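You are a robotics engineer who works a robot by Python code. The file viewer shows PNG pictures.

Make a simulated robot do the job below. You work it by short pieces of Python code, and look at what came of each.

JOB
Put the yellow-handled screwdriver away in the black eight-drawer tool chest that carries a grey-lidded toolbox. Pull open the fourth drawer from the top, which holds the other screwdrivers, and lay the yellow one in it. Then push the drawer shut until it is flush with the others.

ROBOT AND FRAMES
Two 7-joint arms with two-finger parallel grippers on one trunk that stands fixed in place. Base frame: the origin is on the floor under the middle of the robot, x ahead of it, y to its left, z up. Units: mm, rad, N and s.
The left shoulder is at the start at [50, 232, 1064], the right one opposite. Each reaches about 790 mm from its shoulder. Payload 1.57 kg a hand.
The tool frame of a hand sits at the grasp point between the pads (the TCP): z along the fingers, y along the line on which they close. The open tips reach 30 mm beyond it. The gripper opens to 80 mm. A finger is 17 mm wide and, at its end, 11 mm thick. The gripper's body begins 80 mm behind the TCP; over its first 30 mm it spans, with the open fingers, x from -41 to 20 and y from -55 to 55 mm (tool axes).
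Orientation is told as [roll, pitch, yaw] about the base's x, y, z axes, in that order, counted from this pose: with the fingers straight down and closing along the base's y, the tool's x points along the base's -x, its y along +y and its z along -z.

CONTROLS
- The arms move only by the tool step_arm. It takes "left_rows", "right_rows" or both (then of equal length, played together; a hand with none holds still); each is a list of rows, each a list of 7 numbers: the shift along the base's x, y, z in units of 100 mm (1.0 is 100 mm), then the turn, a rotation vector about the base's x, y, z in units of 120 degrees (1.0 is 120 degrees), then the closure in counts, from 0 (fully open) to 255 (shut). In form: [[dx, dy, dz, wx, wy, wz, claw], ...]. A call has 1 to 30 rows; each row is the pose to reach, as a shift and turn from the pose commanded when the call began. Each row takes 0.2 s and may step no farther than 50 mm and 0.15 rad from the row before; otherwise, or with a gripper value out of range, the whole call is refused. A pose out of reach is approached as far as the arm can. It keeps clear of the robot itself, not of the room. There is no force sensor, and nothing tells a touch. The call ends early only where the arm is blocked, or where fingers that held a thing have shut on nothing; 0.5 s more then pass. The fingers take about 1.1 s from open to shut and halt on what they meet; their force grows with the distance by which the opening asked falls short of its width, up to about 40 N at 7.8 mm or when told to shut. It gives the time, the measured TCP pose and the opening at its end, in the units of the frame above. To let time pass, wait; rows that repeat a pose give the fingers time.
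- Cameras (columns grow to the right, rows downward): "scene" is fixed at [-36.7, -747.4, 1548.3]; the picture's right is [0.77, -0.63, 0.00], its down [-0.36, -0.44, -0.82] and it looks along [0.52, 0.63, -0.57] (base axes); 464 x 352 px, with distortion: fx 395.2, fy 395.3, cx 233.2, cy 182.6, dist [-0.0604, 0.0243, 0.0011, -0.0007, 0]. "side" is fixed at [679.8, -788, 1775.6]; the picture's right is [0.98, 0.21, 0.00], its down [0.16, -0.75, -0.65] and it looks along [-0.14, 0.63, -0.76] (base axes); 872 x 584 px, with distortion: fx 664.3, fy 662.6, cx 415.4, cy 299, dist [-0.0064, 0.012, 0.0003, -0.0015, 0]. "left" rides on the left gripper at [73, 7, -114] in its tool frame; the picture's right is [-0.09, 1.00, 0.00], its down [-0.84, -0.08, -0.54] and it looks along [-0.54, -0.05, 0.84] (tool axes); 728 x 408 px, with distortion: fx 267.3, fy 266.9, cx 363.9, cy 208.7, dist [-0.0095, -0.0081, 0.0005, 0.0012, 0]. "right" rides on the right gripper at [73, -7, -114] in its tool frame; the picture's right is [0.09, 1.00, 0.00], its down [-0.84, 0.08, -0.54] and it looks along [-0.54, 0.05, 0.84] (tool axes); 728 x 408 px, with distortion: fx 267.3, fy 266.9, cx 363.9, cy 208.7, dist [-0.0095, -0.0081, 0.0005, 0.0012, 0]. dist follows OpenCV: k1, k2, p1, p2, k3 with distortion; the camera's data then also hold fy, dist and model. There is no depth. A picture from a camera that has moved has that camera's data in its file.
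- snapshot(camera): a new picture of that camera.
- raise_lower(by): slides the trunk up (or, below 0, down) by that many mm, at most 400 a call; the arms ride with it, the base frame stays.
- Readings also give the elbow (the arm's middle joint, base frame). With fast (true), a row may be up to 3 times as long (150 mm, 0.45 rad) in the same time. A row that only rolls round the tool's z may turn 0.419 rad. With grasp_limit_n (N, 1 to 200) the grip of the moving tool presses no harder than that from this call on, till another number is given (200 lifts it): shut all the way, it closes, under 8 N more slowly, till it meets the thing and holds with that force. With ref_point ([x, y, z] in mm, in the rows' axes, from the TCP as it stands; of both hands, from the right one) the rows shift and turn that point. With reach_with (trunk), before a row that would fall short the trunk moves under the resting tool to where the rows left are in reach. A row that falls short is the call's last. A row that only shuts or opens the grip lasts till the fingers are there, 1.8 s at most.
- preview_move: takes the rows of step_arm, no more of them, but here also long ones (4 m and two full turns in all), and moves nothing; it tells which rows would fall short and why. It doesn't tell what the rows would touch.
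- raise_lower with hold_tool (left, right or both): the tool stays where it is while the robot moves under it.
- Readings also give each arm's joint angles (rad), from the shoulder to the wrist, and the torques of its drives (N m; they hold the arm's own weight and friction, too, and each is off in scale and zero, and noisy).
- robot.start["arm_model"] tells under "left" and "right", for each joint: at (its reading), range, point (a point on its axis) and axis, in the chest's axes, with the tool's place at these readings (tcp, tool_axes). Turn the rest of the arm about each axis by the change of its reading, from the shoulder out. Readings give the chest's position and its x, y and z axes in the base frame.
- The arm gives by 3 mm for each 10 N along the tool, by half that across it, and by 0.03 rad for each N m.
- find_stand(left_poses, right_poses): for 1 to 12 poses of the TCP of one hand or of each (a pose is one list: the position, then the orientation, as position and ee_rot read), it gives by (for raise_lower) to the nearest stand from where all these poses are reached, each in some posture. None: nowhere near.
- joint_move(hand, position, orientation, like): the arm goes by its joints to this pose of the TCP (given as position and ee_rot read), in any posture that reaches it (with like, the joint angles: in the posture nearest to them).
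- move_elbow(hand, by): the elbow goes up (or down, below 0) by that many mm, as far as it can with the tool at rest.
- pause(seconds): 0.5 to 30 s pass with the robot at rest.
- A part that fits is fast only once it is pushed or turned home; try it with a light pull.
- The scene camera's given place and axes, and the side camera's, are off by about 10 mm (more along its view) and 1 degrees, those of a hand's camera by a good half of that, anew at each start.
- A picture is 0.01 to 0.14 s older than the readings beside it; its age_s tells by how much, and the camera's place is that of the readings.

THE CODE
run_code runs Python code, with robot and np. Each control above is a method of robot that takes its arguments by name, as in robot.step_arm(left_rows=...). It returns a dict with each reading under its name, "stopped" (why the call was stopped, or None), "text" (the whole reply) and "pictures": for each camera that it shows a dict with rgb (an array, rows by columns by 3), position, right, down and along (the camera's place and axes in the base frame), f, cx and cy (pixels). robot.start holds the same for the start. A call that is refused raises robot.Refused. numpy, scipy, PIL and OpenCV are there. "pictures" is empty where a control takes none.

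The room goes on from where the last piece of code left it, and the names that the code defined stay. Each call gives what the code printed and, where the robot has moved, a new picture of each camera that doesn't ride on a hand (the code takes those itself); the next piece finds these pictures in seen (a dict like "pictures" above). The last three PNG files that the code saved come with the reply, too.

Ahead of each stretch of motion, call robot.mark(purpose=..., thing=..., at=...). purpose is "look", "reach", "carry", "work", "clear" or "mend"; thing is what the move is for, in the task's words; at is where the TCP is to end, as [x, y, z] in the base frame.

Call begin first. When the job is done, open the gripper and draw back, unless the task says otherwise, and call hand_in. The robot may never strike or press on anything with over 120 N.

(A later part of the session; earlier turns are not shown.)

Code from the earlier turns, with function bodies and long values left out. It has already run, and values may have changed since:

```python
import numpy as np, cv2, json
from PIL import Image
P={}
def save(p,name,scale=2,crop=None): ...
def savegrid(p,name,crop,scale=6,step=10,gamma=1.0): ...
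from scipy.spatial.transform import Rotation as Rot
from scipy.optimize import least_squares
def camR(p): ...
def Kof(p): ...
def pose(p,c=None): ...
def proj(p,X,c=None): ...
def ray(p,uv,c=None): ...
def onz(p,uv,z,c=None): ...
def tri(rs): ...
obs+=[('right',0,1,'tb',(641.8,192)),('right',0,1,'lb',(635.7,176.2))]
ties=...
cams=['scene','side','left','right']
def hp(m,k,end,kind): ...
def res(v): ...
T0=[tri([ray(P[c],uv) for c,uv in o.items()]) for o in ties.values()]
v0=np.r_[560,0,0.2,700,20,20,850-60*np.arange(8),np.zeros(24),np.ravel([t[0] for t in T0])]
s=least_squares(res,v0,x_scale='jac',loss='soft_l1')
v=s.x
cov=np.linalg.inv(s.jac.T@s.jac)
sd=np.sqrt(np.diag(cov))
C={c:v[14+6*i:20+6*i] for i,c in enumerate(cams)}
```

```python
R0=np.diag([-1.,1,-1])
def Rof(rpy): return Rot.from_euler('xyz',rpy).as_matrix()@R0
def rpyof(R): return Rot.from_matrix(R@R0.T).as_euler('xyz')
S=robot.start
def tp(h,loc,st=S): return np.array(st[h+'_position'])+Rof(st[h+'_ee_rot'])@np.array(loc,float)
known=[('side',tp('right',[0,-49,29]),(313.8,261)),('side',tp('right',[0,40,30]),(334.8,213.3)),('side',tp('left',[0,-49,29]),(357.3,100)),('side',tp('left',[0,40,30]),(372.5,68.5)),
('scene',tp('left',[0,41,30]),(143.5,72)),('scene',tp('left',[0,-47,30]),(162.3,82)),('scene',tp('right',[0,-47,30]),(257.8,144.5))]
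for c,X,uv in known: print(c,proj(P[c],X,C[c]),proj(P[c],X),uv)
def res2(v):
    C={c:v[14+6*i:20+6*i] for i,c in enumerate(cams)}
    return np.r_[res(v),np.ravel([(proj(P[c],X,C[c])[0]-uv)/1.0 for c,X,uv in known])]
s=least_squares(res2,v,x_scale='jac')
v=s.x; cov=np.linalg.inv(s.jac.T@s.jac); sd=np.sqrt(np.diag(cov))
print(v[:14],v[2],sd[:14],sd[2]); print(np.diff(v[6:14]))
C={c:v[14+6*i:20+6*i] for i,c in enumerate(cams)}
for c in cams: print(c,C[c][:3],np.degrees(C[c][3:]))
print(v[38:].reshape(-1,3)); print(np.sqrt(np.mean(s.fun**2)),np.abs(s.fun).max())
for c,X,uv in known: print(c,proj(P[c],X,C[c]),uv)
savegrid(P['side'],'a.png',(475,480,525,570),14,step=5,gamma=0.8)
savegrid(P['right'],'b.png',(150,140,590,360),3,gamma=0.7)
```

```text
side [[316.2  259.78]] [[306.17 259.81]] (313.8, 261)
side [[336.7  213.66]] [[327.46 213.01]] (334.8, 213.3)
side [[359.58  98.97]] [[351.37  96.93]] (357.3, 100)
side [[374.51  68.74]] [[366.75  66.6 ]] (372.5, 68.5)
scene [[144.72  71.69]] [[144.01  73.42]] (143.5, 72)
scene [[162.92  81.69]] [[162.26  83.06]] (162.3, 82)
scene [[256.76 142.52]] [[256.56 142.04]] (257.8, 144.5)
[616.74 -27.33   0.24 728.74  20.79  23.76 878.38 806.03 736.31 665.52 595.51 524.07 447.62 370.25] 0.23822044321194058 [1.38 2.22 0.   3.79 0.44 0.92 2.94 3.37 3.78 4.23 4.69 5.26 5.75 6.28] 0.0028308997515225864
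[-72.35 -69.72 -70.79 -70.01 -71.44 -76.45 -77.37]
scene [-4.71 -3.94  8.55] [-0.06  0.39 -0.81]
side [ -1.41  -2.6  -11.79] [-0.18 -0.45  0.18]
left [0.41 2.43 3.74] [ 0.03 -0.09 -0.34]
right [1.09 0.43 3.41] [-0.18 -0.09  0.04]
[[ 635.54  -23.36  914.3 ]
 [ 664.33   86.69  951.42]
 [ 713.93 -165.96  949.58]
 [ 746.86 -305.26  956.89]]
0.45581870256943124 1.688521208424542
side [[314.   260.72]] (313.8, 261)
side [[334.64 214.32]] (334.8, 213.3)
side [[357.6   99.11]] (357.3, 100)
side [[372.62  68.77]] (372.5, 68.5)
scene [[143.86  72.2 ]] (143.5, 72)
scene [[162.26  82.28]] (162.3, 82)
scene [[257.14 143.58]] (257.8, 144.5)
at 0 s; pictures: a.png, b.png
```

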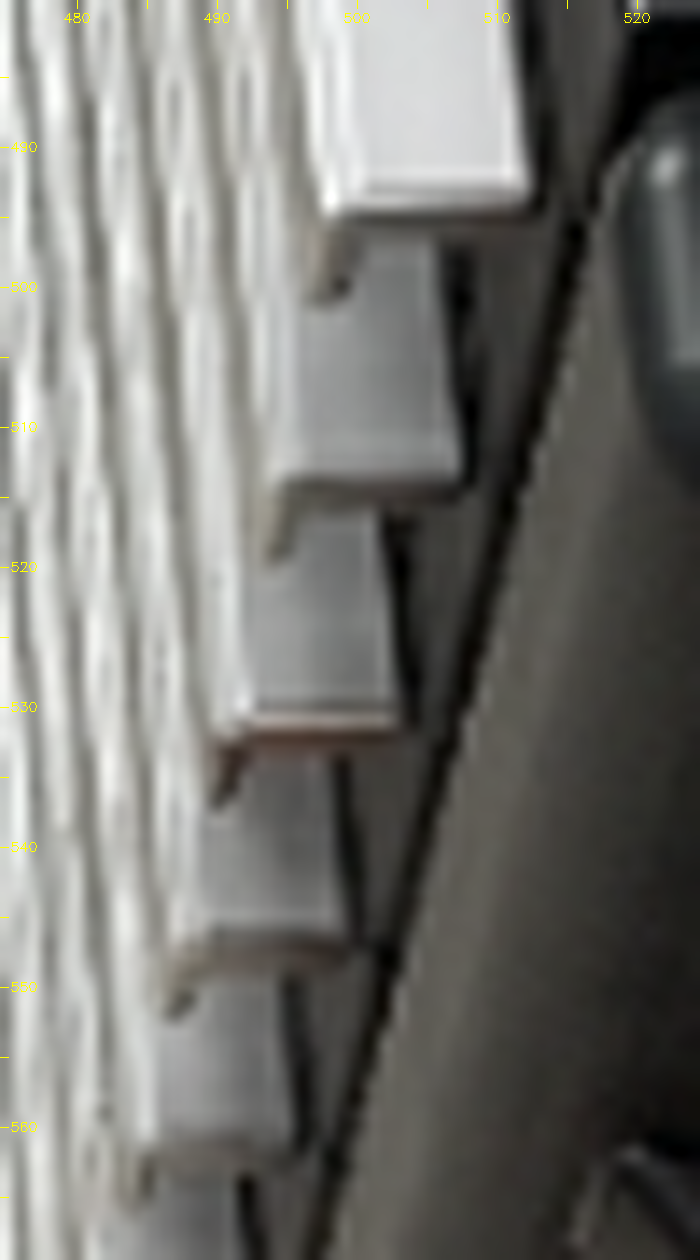

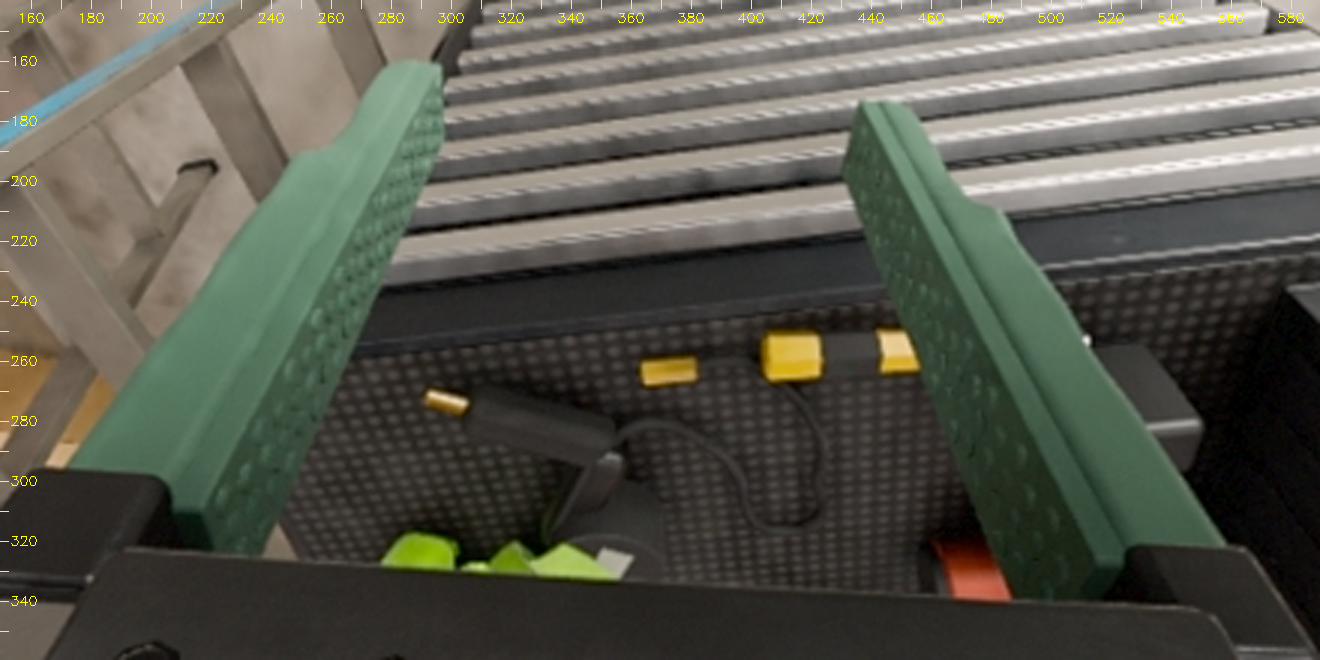

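```python
savegrid(P['side'],'a.png',(490,220,560,330),10,step=5,gamma=0.7)
savegrid(P['left'],'b.png',(260,225,410,305),9,step=5,gamma=0.7)
savegrid(P['scene'],'c.png',(220,110,330,185),12,step=5,gamma=0.7)
AM=S['arm_model']
def fk(h,q,chest=None,allp=False):
    a=AM[h]; R=np.eye(3); t=np.zeros(3); pts=[]
    for i in range(7):
        ax=np.array(a['axis'][i]); ax=ax/np.linalg.norm(ax); p=np.array(a['point'][i])
        pts.append(R@p+t)
        Ri=Rot.from_rotvec(ax*(q[i]-a['at'][i])).as_matrix()
        t=t+R@(p-Ri@p); R=R@Ri
    ch=np.array(S['chest position']) if chest is None else np.array(chest)
    T=R@np.array(a['tcp'])+t+ch; Rt=R@np.array(a['tool_axes']).T
    if allp: return T,Rt,np.array(pts)+ch
    return T,Rt
for e in [0.035,0.1,0.2,0.3,0.4,0.5,0.885,1.5,2.5]:
    q=list(S['left_joint angles']); q[3]=e
    T,Rt,pts=fk('left',q,allp=True); print(e,np.linalg.norm(pts[5]-pts[1]))
```

```text
0.035 580.0513405784744
0.1 580.7178896441914
0.2 580.54600266813
0.3 578.9234463724392
0.4 575.8542796249998
0.5 571.3461801314251
0.885 540.8072276604695
1.5 451.336057465986
2.5 220.93210826565684
at 0 s; pictures: a.png, b.png, c.png
```

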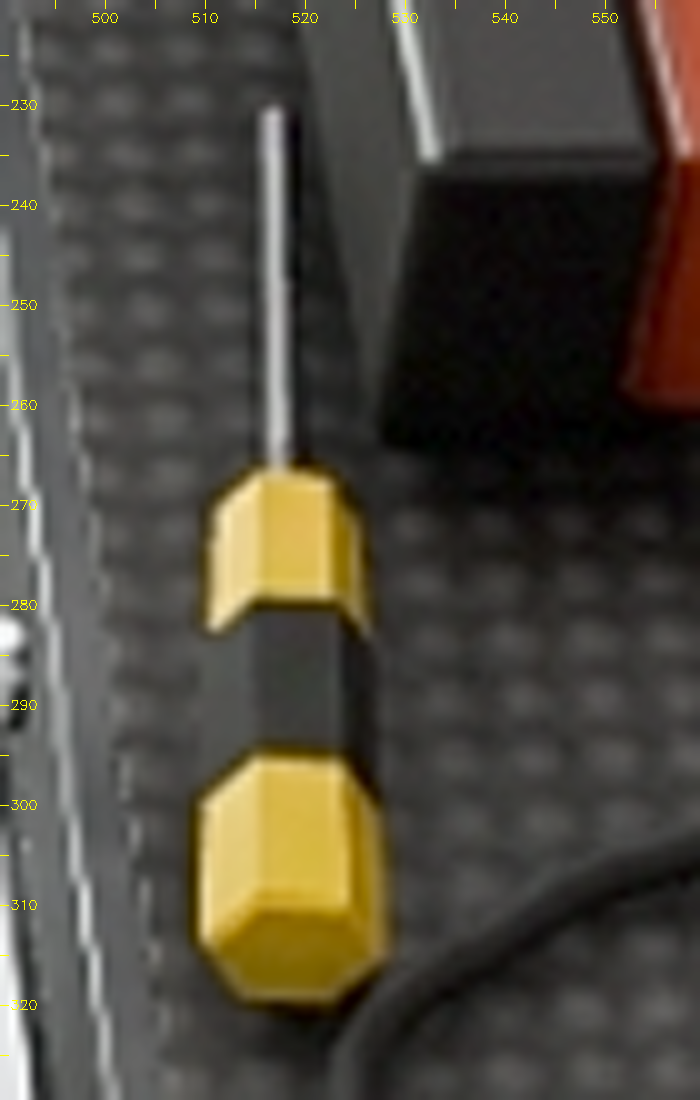

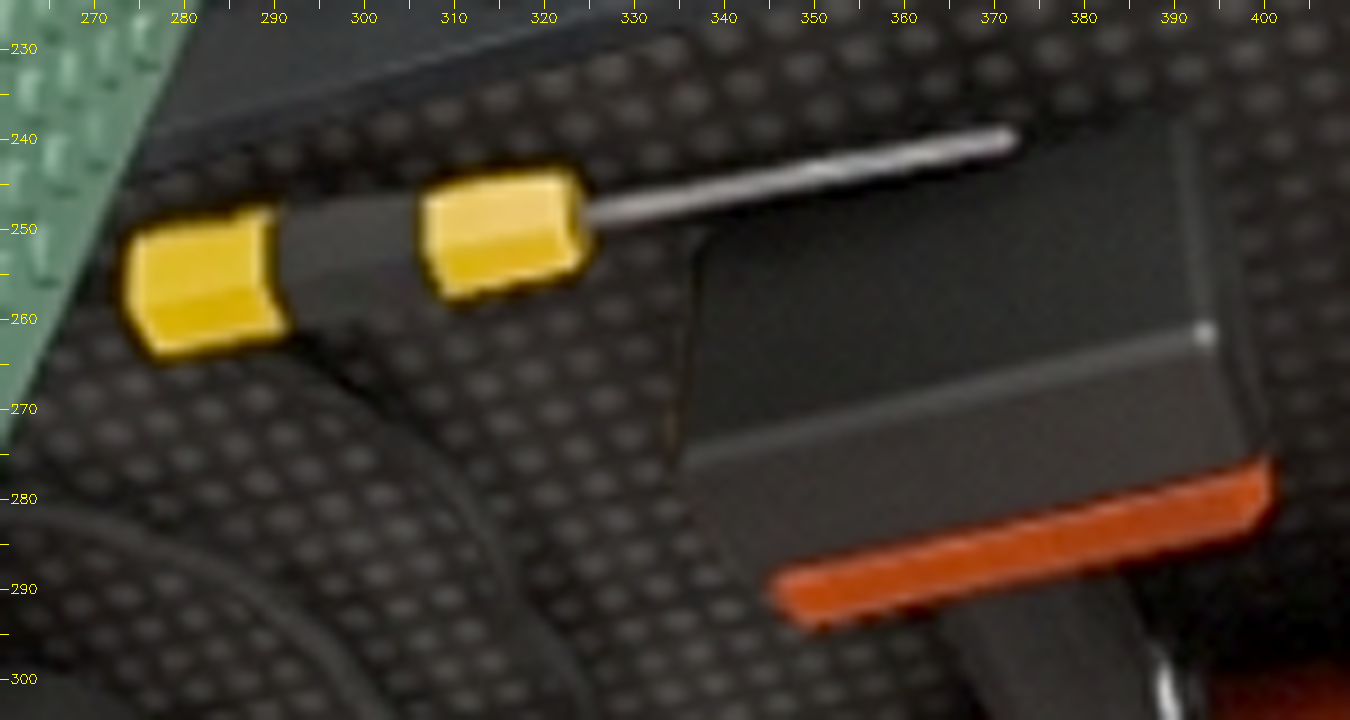

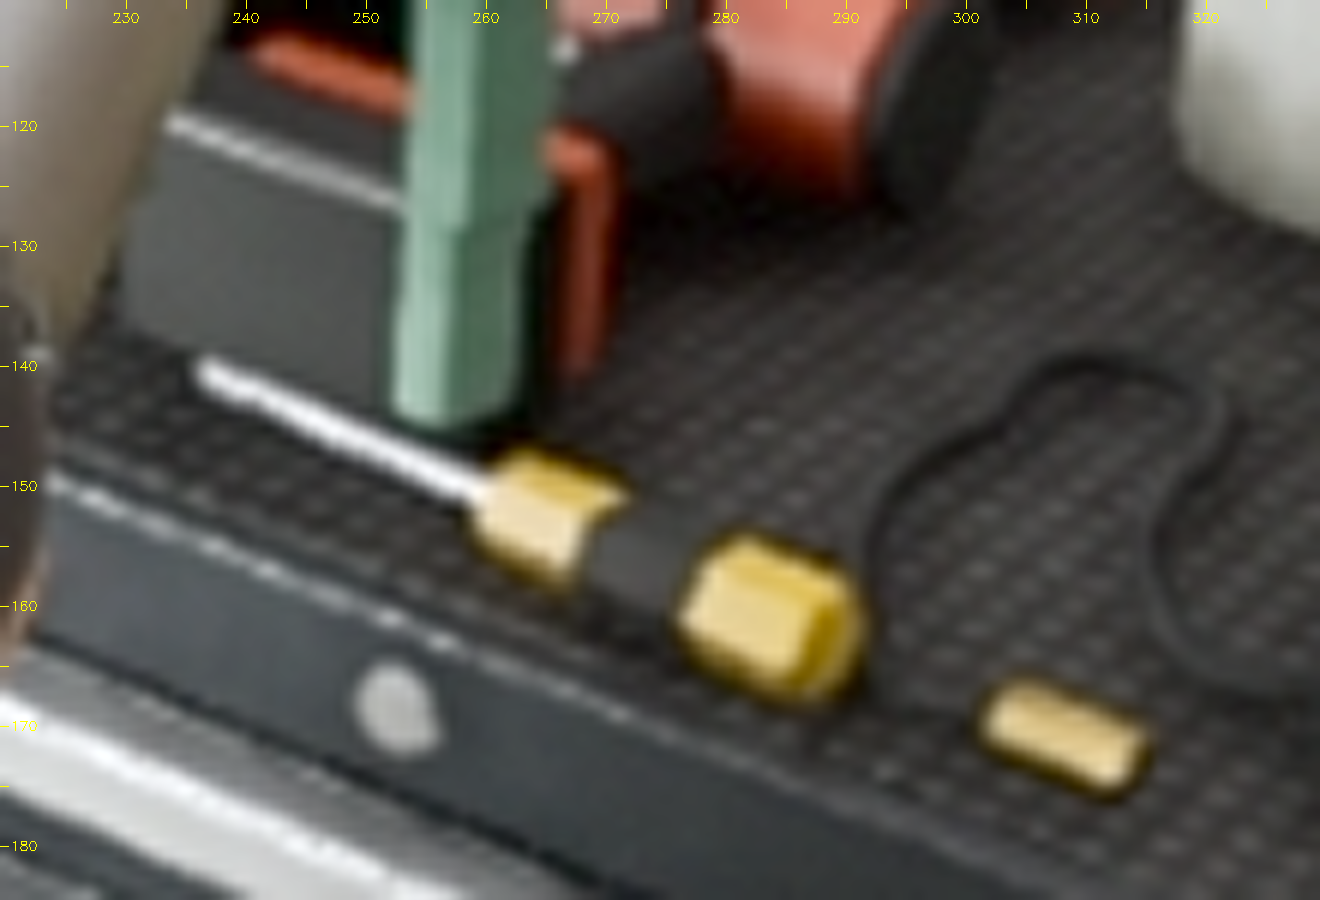

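```python
M=v[:14].copy()
th=M[2]; O=np.array([M[0],M[1],0]); N=np.array([np.cos(th),np.sin(th),0]); U=np.array([-np.sin(th),np.cos(th),0]); Z=np.array([0,0,1.])
def toC(X): X=np.array(X)-O; return np.array([X@N,X@U,X[...,2]]).T
def toB(n,u,z): return O+N*n+U*u+Z*z
def T(name,**o):
    X,e=tri([ray(P[c],uv,C[c]) for c,uv in o.items()]); print(name,X,toC(X),np.round(e,1)); return X
butt=T('butt',side=(519,315.3),scene=(288.5,163),left=(274,256.5))
T('neck',side=(517.3,269),scene=(261,151),left=(324.7,248.5))
T('tip',side=(516.7,230.3),scene=(236.3,140.6),left=(372.3,240))
T('black top rear',side=(519.5,294.8),scene=(280.7,154.6),left=(290.5,259))
T('black top front',side=(519,279.7),scene=(270.6,151.2),left=(308,255.3))
T('bat near top corner',side=(532.6,235),left=(334.5,276))
T('bat far top corner',side=(524,191),left=(393.3,261.5),scene=(233.5,119.5))
T('tbox bottom corner',side=(498.5,191),right=(579,235.5),left=(429,213.5))
T('tbox lid low corner',side=(506,127),right=(652,304),left=(448,275))
T('mat corner',side=(536,551),scene=(417,225),left=(135,282))
for uv in [(509.2,305),(528.3,305),(509.5,290),(527,290),(510,277),(526.3,277)]: print(uv,toC(onz(P['side'],uv,953,C['side'])))
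for uv in [(524,327),(528,318),(540,310),(555,304)]: print('cable',uv,toC(onz(P['side'],uv,944,C['side'])))
for uv in [(507,99),(498,52)]: print('lid',uv,toC(onz(P['side'],uv,1150,C['side'])))
print('sh',toC([50,232,1064]),toC([50,-232,1064]))
```

```text
butt [ 689.81 -112.82  956.99] [  50.83 -100.32  956.99] [2.2 1.4 2.8]
neck [677.76  -9.34 953.37] [ 63.54   3.08 953.37] [0.5 1.2 0.9]
tip [664.56  87.04 951.33] [ 73.45  99.86 951.33] [0.4 0.5 0.4]
black top rear [688.41 -78.23 967.94] [ 57.63 -66.38 967.94] [0.9 2.8 2.2]
black top front [683.68 -42.55 964.69] [ 61.45 -30.59 964.69] [0.9 2.2 1.6]
bat near top corner [ 692.61   14.89 1013.64] [  83.68   23.13 1013.64] [0.8 0.8]
bat far top corner [ 669.77  119.92 1011.21] [  86.28  130.58 1011.21] [4.9 3.2 6.8]
tbox bottom corner [617.67 195.46 943.33] [ 53.47 216.28 943.33] [0.6 0.6 0.8]
tbox lid low corner [ 617.2   192.77 1093.07] [  52.38  213.78 1093.07] [1.4 2.3 1.3]
mat corner [ 759.02 -473.76  936.59] [  32.92 -467.39  936.59] [0.9 1.4 0.9]
(509.2, 305) [ 40.53 -75.37 953.  ]
(528.3, 305) [ 71.56 -76.22 953.  ]
(509.5, 290) [ 44.64 -43.15 953.  ]
(527, 290) [ 73.62 -43.95 953.  ]
(510, 277) [ 48.74 -14.21 953.  ]
(526.3, 277) [ 76.19 -14.98 953.  ]
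cable (524, 327) [  60.79 -114.24  944.  ]
cable (528, 318) [ 69.58 -96.06 944.  ]
cable (540, 310) [ 91.33 -79.94 944.  ]
cable (555, 304) [117.79 -67.91 944.  ]
lid (507, 99) [  49.45  211.19 1150.  ]
lid (498, 52) [  49.73  362.06 1150.  ]
sh [-489.54  385.74 1064.  ] [-599.04  -65.15 1064.  ]
at 0 s; pictures: none, as the robot has not moved
```

```python
from scipy.spatial.transform import Slerp
from scipy.special import comb
cmd={h:[np.array(S[h+'_position'],float),Rof([0,0,0]),0] for h in('left','right')}
def cnt(w): return float(np.clip(255*(1-w/80),0,255))
def bez(pts,s):
    pts=np.array(pts,float); n=len(pts)-1
    return sum(comb(n,i)*(1-s)**(n-i)*s**i*pts[i] for i in range(n+1))
def ease(n,a=0.25):
    t=(np.arange(n)+0.5)/n; vv=np.minimum(1,np.minimum(t,1-t)/a+0.08); return np.cumsum(vv)/vv.sum()
def path(h,pts,R1=None,n=10,claw=None,rot_span=(0,1),claw_span=(0,1),start=None,a=0.25):
    p0,Ra,c0=cmd[h] if start is None else start
    R1=Ra if R1 is None else R1; claw=c0 if claw is None else claw
    ctrl=[p0]+list(pts); ss=np.linspace(0,1,400); Q=np.array([bez(ctrl,x) for x in ss])
    L=np.r_[0,np.cumsum(np.linalg.norm(np.diff(Q,axis=0),axis=1))]
    rv=Rot.from_matrix(R1@Ra.T).as_rotvec(); out=[]
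    for e in ease(n,a):
        x=np.interp(e*L[-1],L,ss) if L[-1]>1e-6 else e
        fr=np.clip((e-rot_span[0])/(rot_span[1]-rot_span[0]),0,1); fc=np.clip((e-claw_span[0])/(claw_span[1]-claw_span[0]),0,1)
        out.append([bez(ctrl,x),Rot.from_rotvec(rv*fr).as_matrix()@Ra,c0+(claw-c0)*fc])
    return out
def rows(h,ps):
    p0,Ra,_=cmd[h]
    return [[float(x) for x in np.r_[(p-p0)/100,Rot.from_matrix(R@Ra.T).as_rotvec()/np.radians(120),round(c)]] for p,R,c in ps]
def steps(h,ps):
    al=[cmd[h]]+ps
    return max(np.linalg.norm(b[0]-a[0]) for a,b in zip(al,al[1:])),max(Rot.from_matrix(b[1]@a[1].T).magnitude() for a,b in zip(al,al[1:]))
def prev(h,ps):
    r=robot.preview_move(**{h+'_rows':rows(h,ps)}); print(h,np.round(steps(h,ps),3),r['text']); return r
def Rzy(z,y):
    z=np.array(z,float);z/=np.linalg.norm(z); y=np.array(y,float); y=y-z*(y@z); y/=np.linalg.norm(y); return np.c_[np.cross(y,z),y,z]
for sg in (1,-1):
    Rd=Rzy(N,sg*Z); print('tool x',Rd[:,0])
    ps=path('right',[toB(-200,-125,700),toB(-65,-125,654)],Rd,n=22,claw=cnt(55))
    ps2=path('right',[toB(-13,-125,654)],n=2,start=ps[-1]); ps3=path('right',[toB(-280,-125,654)],n=6,start=ps2[-1])
    prev('right',ps+ps2+ps3)
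def Rpick(al,be,psi,sg):
    # psi: yaw of the grip's axis against the chest's U (0.0 = chest aligned, -0.10 = screwdriver aligned)
    Rz=Rot.from_rotvec(Z*psi).as_matrix(); a=Rz@U; c=Rz@N
    al,be=np.radians([al,be])
    z=-a*np.sin(al)+np.cos(al)*(c*np.sin(be)-Z*np.cos(be)); y=sg*(c*np.cos(be)+Z*np.sin(be))
    return Rzy(z,y)
G=toB(59.8,-40,954)
for sg in(1,-1):
  for al,be,psi in [(35,18,0),(35,16,0),(35,22,-0.1),(35,20,-0.1)]:
    R=Rpick(al,be,psi,sg); tcp=G-R[:,2]*24
    print(sg,al,be,psi,'x',R[:,0],'wrist dist',np.linalg.norm(tcp-210*R[:,2]-[50,232.8,1063.6]))
    ps=path('left',[tcp+[-20,10,150],tcp],R,n=20,claw=cnt(45)); prev('left',ps)
```

```text
tool x [-0.24  0.97  0.  ]
right [55.32  0.11] every row is in reach
tool x [ 0.24 -0.97  0.  ]
right [55.32  0.13] every row is in reach
1 35 18 0 x [-0.02  0.84 -0.55] wrist dist 575.1092582342583
left [26.86  0.1 ] every row is in reach
1 35 16 0 x [-0.04  0.83 -0.55] wrist dist 580.8176584685976
left [26.88  0.1 ] every row is in reach
1 35 22 -0.1 x [ 0.1   0.84 -0.53] wrist dist 572.2874572017538
left [26.86  0.11] every row is in reach
1 35 20 -0.1 x [ 0.08  0.84 -0.54] wrist dist 578.2260103435898
left [26.88  0.1 ] every row is in reach
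-1 35 18 0 x [ 0.02 -0.84  0.55] wrist dist 575.1092582342583
left [26.86  0.11] left hand would fall short: row 9, 10, 11, 12, 13, 14, 15, 16, 17 (row 9: the arm is stretched; short by 25.0 mm and 0.105 rad; another posture of the arm reaches the last pose; with reach_with the robot looks for a place from which the rows are in reach)
-1 35 16 0 x [ 0.04 -0.83  0.55] wrist dist 580.8176584685976
left [26.88  0.12] left hand would fall short: row 8, 9, 10, 11, 12, 13, 14, 15, 16, 17, 18 (row 8: the arm is stretched; short by 10.0 mm and 0.035 rad; another posture of the arm reaches the last pose; with reach_with the robot looks for a place from which the rows are in reach)
-1 35 22 -0.1 x [-0.1  -0.84  0.53] wrist dist 572.2874572017538
left [26.86  0.11] left hand would fall short: row 9, 10, 11, 12, 13, 14, 15, 16 (row 9: the arm is stretched; short by 10.0 mm and 0.035 rad; another posture of the arm reaches the last pose; with reach_with the robot looks for a place from which the rows are in reach)
-1 35 20 -0.1 x [-0.08 -0.84  0.54] wrist dist 578.2260103435898
left [26.88  0.11] left hand would fall short: row 9, 10, 11, 12, 13, 14, 15, 16, 17, 18 (row 9: the arm is stretched; short by 28.0 mm and 0.105 rad; another posture of the arm reaches the last pose; with reach_with the robot looks for a place from which the rows are in reach)
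at 0 s; pictures: scene, side
```

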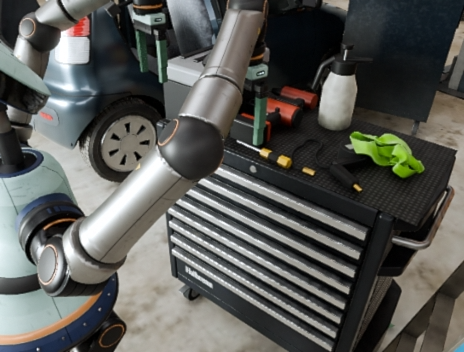

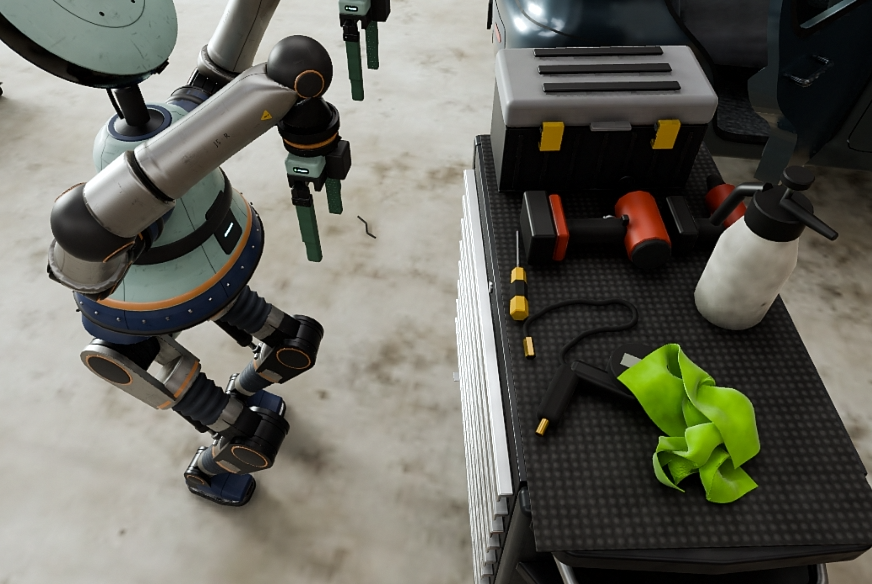

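```python
last=S
def go(left=None,right=None,**kw):
    global last
    a={}
    if left is not None: a['left_rows']=rows('left',left)
    if right is not None: a['right_rows']=rows('right',right)
    r=robot.step_arm(**a,**kw)
    if left is not None: cmd['left']=list(left[-1])
    if right is not None: cmd['right']=list(right[-1])
    last=r; print(r['text']); print('stopped',r['stopped'])
    for h in('left','right'):
        print(h,'chest frame',toC(r[h+'_position']),'err',np.array(r[h+'_position'])-cmd[h][0],np.round(Rot.from_matrix(Rof(r[h+'_ee_rot'])@cmd[h][1].T).as_rotvec()*1000))
    return r
def L(x): return [float(round(a,1)) for a in x]
Rd=Rzy(N,Z); uH=-125
pre=toB(-58,uH,654)
ps=path('right',[toB(-215,uH,680),pre],Rd,n=19,claw=cnt(58))
print(steps('right',ps)); prev('right',ps)
robot.mark(purpose='reach',thing='handle of the fourth drawer',at=L(toB(-13,uH,654)))
r=go(right=ps)
print(r['pictures'].keys())
p1=robot.snapshot(camera='right')['pictures']['right']
def overlay(p,c,name,scale=2,segs=None,gamma=0.8,crop=None):
    a=(255*(p['rgb']/255.)**gamma).astype(np.uint8)
    x0,y0=0,0
    if crop: x0,y0=crop[:2]; a=a[crop[1]:crop[3],crop[0]:crop[2]]
    a=cv2.resize(np.ascontiguousarray(a),None,fx=scale,fy=scale,interpolation=cv2.INTER_CUBIC)
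    R,t=pose(p,c)
    for A,B,col in segs:
        X=np.linspace(A,B,max(2,int(np.linalg.norm(B-A)/8))); Y=(X-t)@R
        ok=(Y[:,2]>5)&(np.hypot(Y[:,0],Y[:,1])<1.7*Y[:,2])
        if ok.any():
            for q in proj(p,X[ok],c): cv2.circle(a,(int((q[0]-x0+.5)*scale),int((q[1]-y0+.5)*scale)),1,col,-1)
    Image.fromarray(a).save(name)
hs=[(hp(M,k,-1,kd),hp(M,k,1,kd),(255,0,0) if k==3 else (0,120,255)) for k in range(8) for kd in('tf','lb')]
overlay(p1,C['right'],'a.png',2,hs)
```

```text
(np.float64(40.53105906665735), 0.13077791475817355)
right [40.53  0.13] every row is in reach
time_s: 5.9
left_position: [400.3, 94.1, 1242.3]
left_ee_rot: [-0.002, -0.002, 0.001]
left_width: 80.1
left_joint angles: [2.628, 0.119, -2.094, 0.887, 2.587, -2.007, 0.714]
left_joint torques: [9.36, 0.88, 1.69, -4.32, 0.03, -0.07, 0.03]
left_elbow: [205.5, 249.1, 1316.0]
right_position: [590.2, -161.7, 655.3]
right_ee_rot: [1.569, -0.006, -1.333]
right_width: 59.1
right_joint angles: [0.206, -0.023, -0.045, 0.979, -0.476, 0.424, 1.993]
right_joint torques: [10.86, 0.73, 0.08, 6.29, 0.12, 0.74, 0.07]
right_elbow: [131.6, -226.1, 778.7]
right joints allow a turn about the tool's z of: [1.745, -0.175]
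trunk travel left (down, up): [-233.0, 210.0]
chest position: [-0.1, 0.7, 1063.8]
chest axes: [[1.0, 0.0, 0.0], [0.0, 1.0, 0.0], [0.0, 0.0, 1.0]]
stopped None
left chest frame [-181.68  169.08 1242.3 ] err [0.  0.1 0. ] [-2. -2.  1.]
right chest frame [ -57.5  -124.31  655.3 ] err [0.32 0.79 1.3 ] [-6.  0. -0.]
dict_keys([])
at 6 s; pictures: scene, side, a.png
```

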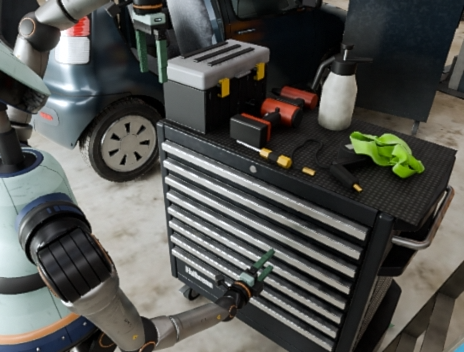

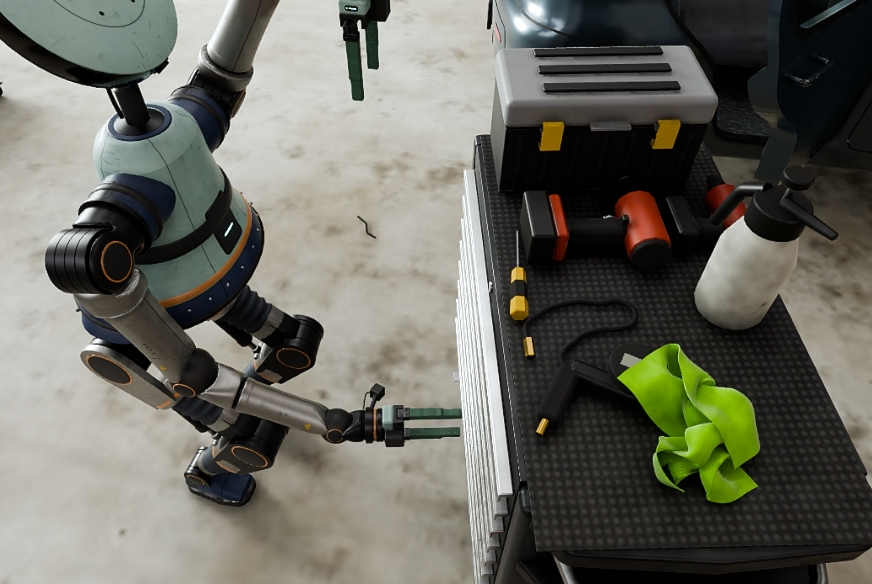

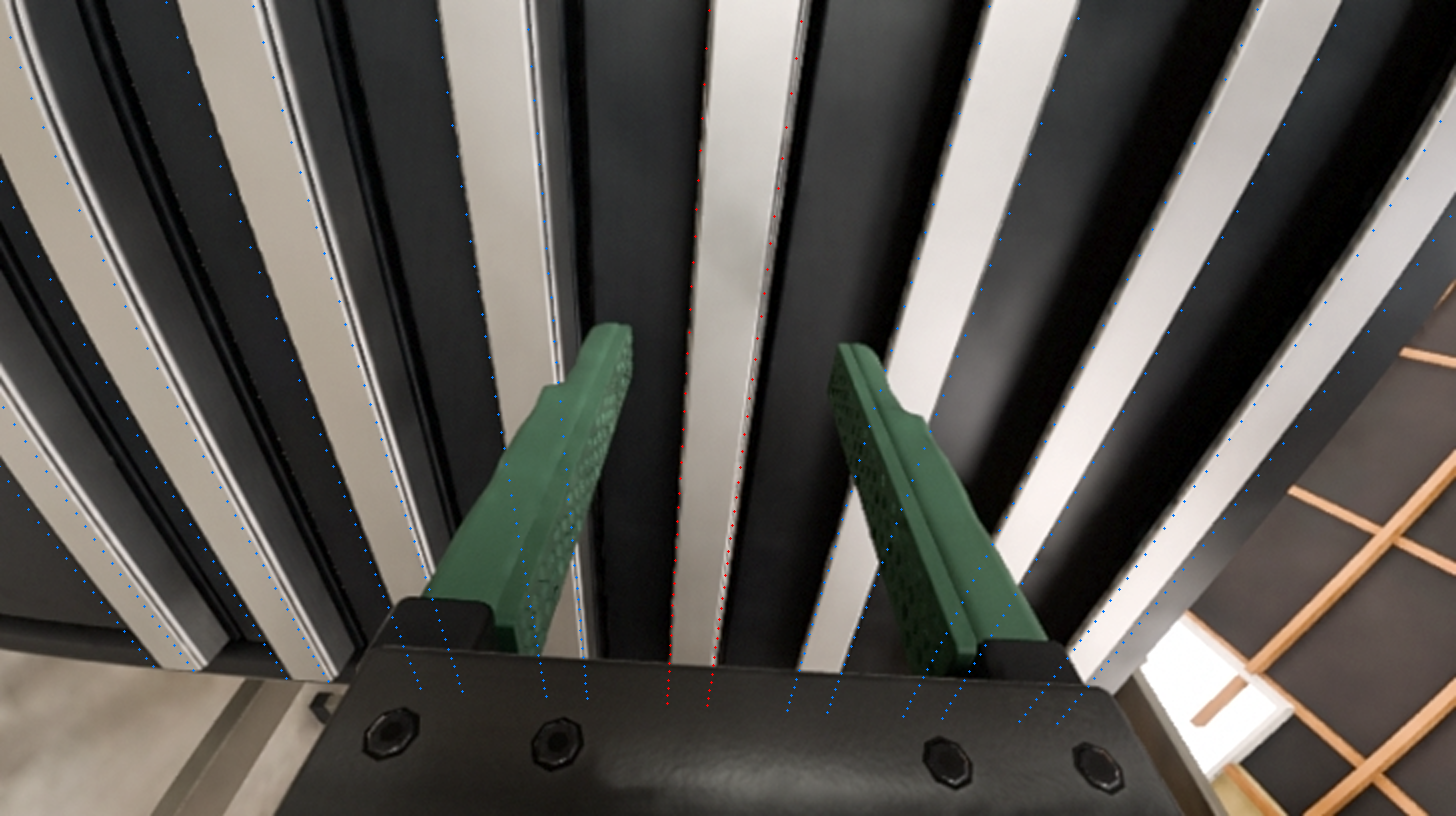

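```python
P['scene1']=seen['scene']; P['side1']=seen['side']; P['right_pre']=p1; st_pre=last
g=toB(-13.5,uH,653.5)
ps=path('right',[g],n=5,claw=cnt(44))
ps+= [[g,Rd,255]]
r=go(right=ps)
p2=robot.snapshot(camera='right')['pictures']['right']; P['right_grip']=p2; st_grip=last
overlay(p2,C['right'],'a.png',2,hs)
```

```text
time_s: 7.3
left_position: [400.5, 94.1, 1242.2]
left_ee_rot: [-0.002, 0.0, 0.001]
left_width: 80.1
left_joint angles: [2.628, 0.119, -2.094, 0.885, 2.587, -2.009, 0.714]
left_joint torques: [9.53, 1.54, 1.75, -4.24, 0.01, 0.03, 0.12]
left_elbow: [205.5, 249.1, 1316.0]
right_position: [621.2, -153.6, 653.6]
right_ee_rot: [1.567, 0.002, -1.333]
right_width: 44.8
right_joint angles: [0.344, -0.047, -0.023, 0.789, -0.459, 0.469, 1.951]
right_joint torques: [12.82, 0.46, 0.39, 5.76, 0.09, 0.7, 0.03]
right_elbow: [169.2, -218.5, 796.7]
right joints allow a turn about the tool's z of: [1.571, 0.0]
trunk travel left (down, up): [-233.0, 210.0]
chest position: [0.1, 0.8, 1063.7]
chest axes: [[1.0, 0.0, -0.0003], [0.0, 1.0, -0.0001], [0.0003, 0.0001, 1.0]]
stopped in row 5 (right hand): the arm was blocked (arm near the robot's body); the commanded pose is now the measured one
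stopped stopped in row 5 (right hand): the arm was blocked (arm near the robot's body); the commanded pose is now the measured one
left chest frame [-181.48  169.03 1242.2 ] err [ 0.2  0.1 -0.1] [-2. -0.  1.]
right chest frame [ -25.47 -123.76  653.6 ] err [-11.92  -1.61   0.1 ] [ 1.  4. -0.]
at 7 s; pictures: scene, side, a.png
```

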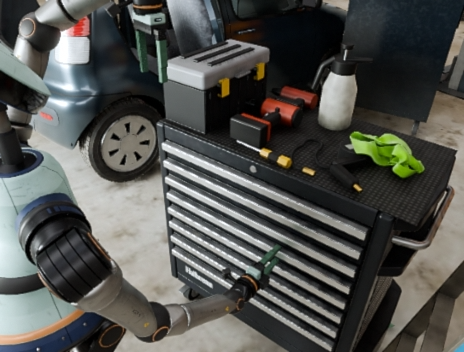

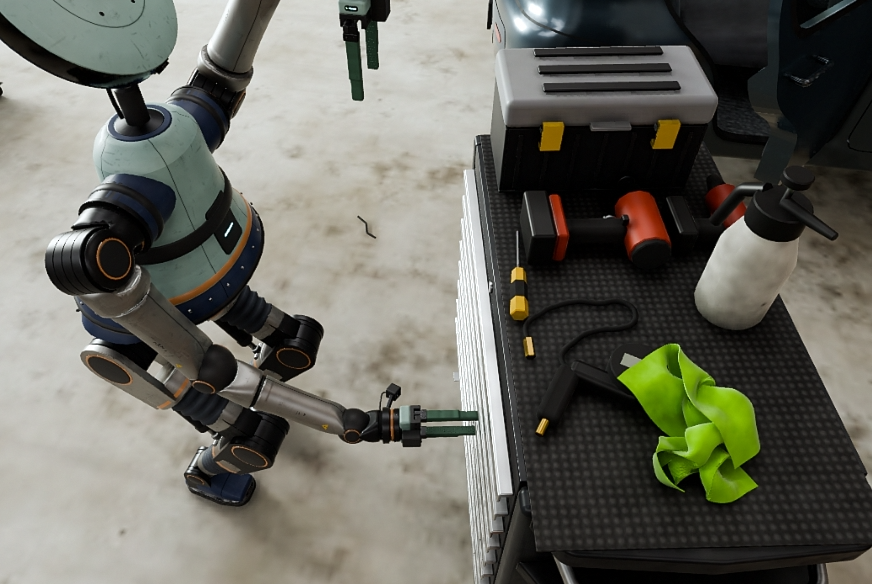

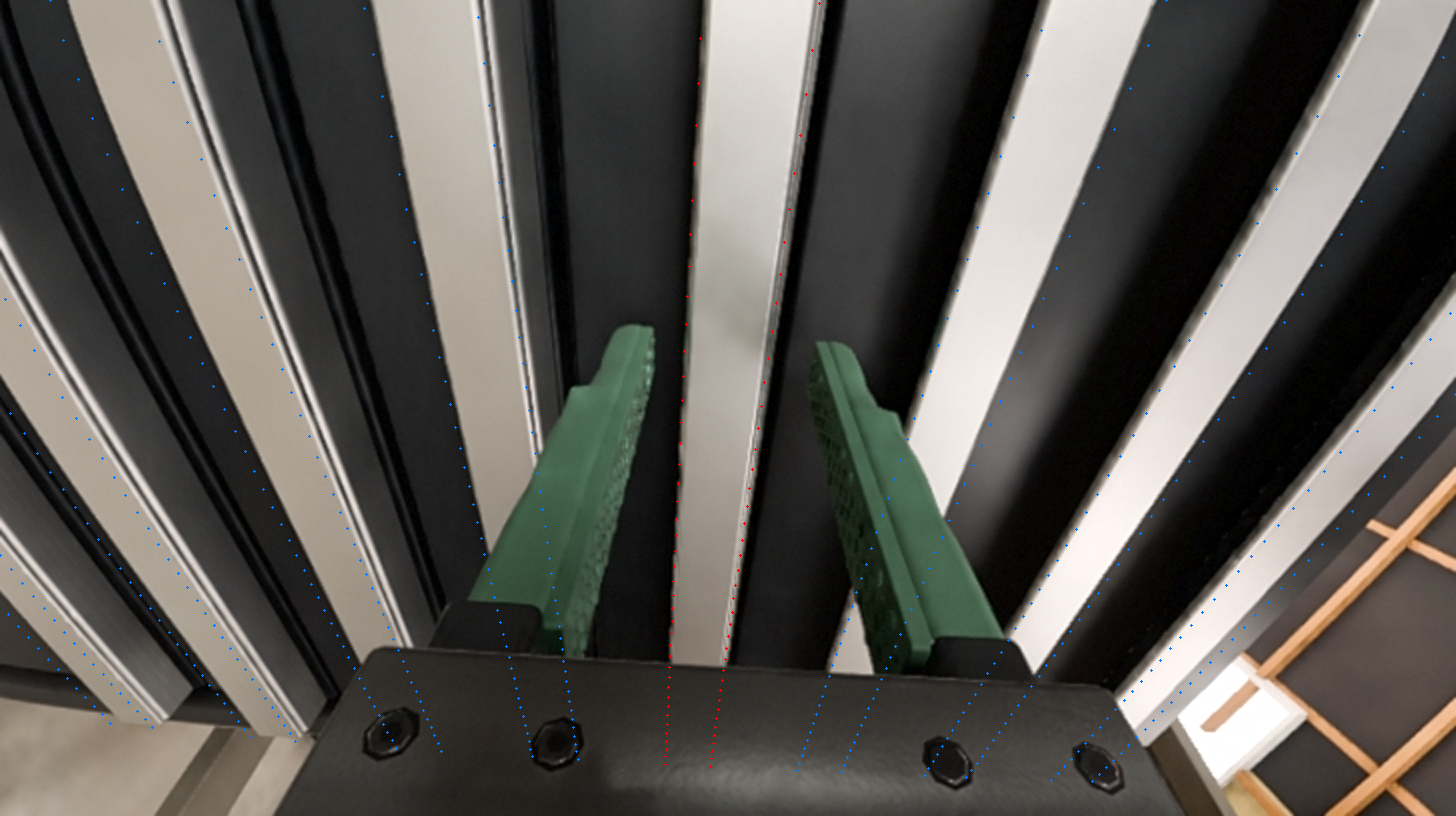

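```python
cmd['right']=[np.array(last['right_position']),Rof(last['right_ee_rot']),cnt(44)]
def edges(p,row):
    g=p['rgb'][row-1:row+2].astype(float).mean((0,2)); d=np.gradient(g); out=[]
    for i in range(2,len(d)-2):
        if abs(d[i])>22 and abs(d[i])>=abs(d[i-1]) and abs(d[i])>abs(d[i+1]):
            a,b,c=abs(d[i-1]),abs(d[i]),abs(d[i+1]); out.append((i+0.5*(a-c)/(a-2*b+c),d[i]))
    return out
def onn(p,uv,n,c):
    t,d=ray(p,uv,c); return t+d*(n-(t-O)@N)/(d@N)
eo=[]
for nm in('right_pre','right_grip'):
    for row in (10,40,70,100,130,150):
        es=[(x,toC(onn(P[nm],(x,row),0,C['right']))[2]) for x,d in edges(P[nm],row) if d>35]
        for k in range(8):
            zz=M[6+k]-M[5]; c=[e for e in es if abs(e[1]-zz)<9]
            if len(c)==1: eo.append((nm,k,(c[0][0],row)))
        print(nm,row,[round(e[1],1) for e in es])
print(M[6:14]-M[5])
def res3(v):
    m=v[:14]; c=v[32:38]; r=[]
    for nm,k,uv in eo:
        t,d=ray(P[nm],uv,c); A=hp(m,k,-1,'lb');B=hp(m,k,1,'lb'); nn=np.cross(A-t,B-t); nn/=np.linalg.norm(nn)
        r.append(nn@d*267/0.8)
    return np.r_[res2(v),r]
s=least_squares(res3,v,x_scale='jac',loss='soft_l1'); v3=s.x
print(v3[:14],v3[2],toC(np.r_[v3[:2],0]),np.sqrt(np.mean(s.fun[-len(eo):]**2)))
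for i,c in enumerate(cams): print(c,v3[14+6*i:17+6*i],np.degrees(v3[17+6*i:20+6*i]))
print(toC(v3[38:].reshape(-1,3)))
savegrid(seen['side'],'a.png',(30,150,500,520),3,step=20,gamma=0.7)
savegrid(seen['scene'],'b.png',(0,140,320,352),4,step=20,gamma=0.7)
savegrid(p2,'c.png',(0,0,480,408),3,step=20,gamma=0.5)
```

```text
right_pre 10 [np.float64(453.1), np.float64(503.4), np.float64(527.4), np.float64(572.9), np.float64(596.2), np.float64(643.3), np.float64(712.8), np.float64(782.5)]
right_pre 40 [np.float64(453.0), np.float64(503.4), np.float64(527.4), np.float64(573.0), np.float64(596.1), np.float64(643.3), np.float64(712.8), np.float64(782.7)]
right_pre 70 [np.float64(453.0), np.float64(503.5), np.float64(527.4), np.float64(573.0), np.float64(596.3), np.float64(643.2), np.float64(712.9), np.float64(782.6), np.float64(852.3)]
right_pre 100 [np.float64(427.8), np.float64(453.0), np.float64(503.2), np.float64(527.4), np.float64(572.9), np.float64(596.1), np.float64(643.4), np.float64(712.9), np.float64(782.8), np.float64(852.6)]
right_pre 130 [np.float64(427.6), np.float64(452.9), np.float64(503.4), np.float64(527.4), np.float64(572.8), np.float64(642.9), np.float64(713.1), np.float64(782.8), np.float64(852.5)]
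right_pre 150 [np.float64(427.7), np.float64(452.9), np.float64(503.4), np.float64(527.4), np.float64(572.8), np.float64(595.9), np.float64(643.0), np.float64(713.0), np.float64(783.0), np.float64(852.6)]
right_grip 10 [np.float64(504.7), np.float64(528.8), np.float64(573.8), np.float64(596.8), np.float64(642.6), np.float64(643.5), np.float64(712.5), np.float64(781.7)]
right_grip 40 [np.float64(504.7), np.float64(528.8), np.float64(573.7), np.float64(596.9), np.float64(643.4), np.float64(712.6)]
right_grip 70 [np.float64(504.7), np.float64(528.8), np.float64(573.8), np.float64(596.8), np.float64(643.1), np.float64(781.8)]
right_grip 100 [np.float64(504.6), np.float64(528.8), np.float64(573.6), np.float64(596.7), np.float64(643.3), np.float64(712.3)]
right_grip 130 [np.float64(455.3), np.float64(504.7), np.float64(528.7), np.float64(573.7), np.float64(596.8), np.float64(643.1), np.float64(712.6), np.float64(781.8)]
right_grip 150 [np.float64(455.4), np.float64(504.6), np.float64(528.7), np.float64(573.5), np.float64(596.7), np.float64(712.6), np.float64(781.9)]
[854.62 782.27 712.55 641.76 571.75 500.31 423.86 346.49]
[617.9  -27.84   0.24 731.12  20.84  23.45 877.96 806.41 735.51 664.59 593.3  522.59 445.3  367.87] 0.23851697341076414 [ 1.01 -0.77  0.  ] 0.3212540544457167
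scene [-4.84 -3.85  5.66] [-0.07  0.45 -0.87]
side [ -0.73  -2.47 -16.09] [-0.21 -0.45  0.16]
left [0.48 3.38 2.81] [ 0.04 -0.1  -0.35]
right [-0.94  2.05  1.99] [-0.14 -0.07  0.01]
[[  20.26   -1.28  914.16]
 [  74.33   99.23  951.36]
 [  62.74 -159.35  950.26]
 [  61.88 -302.83  957.68]]
at 7 s; pictures: a.png, b.png, c.png
```

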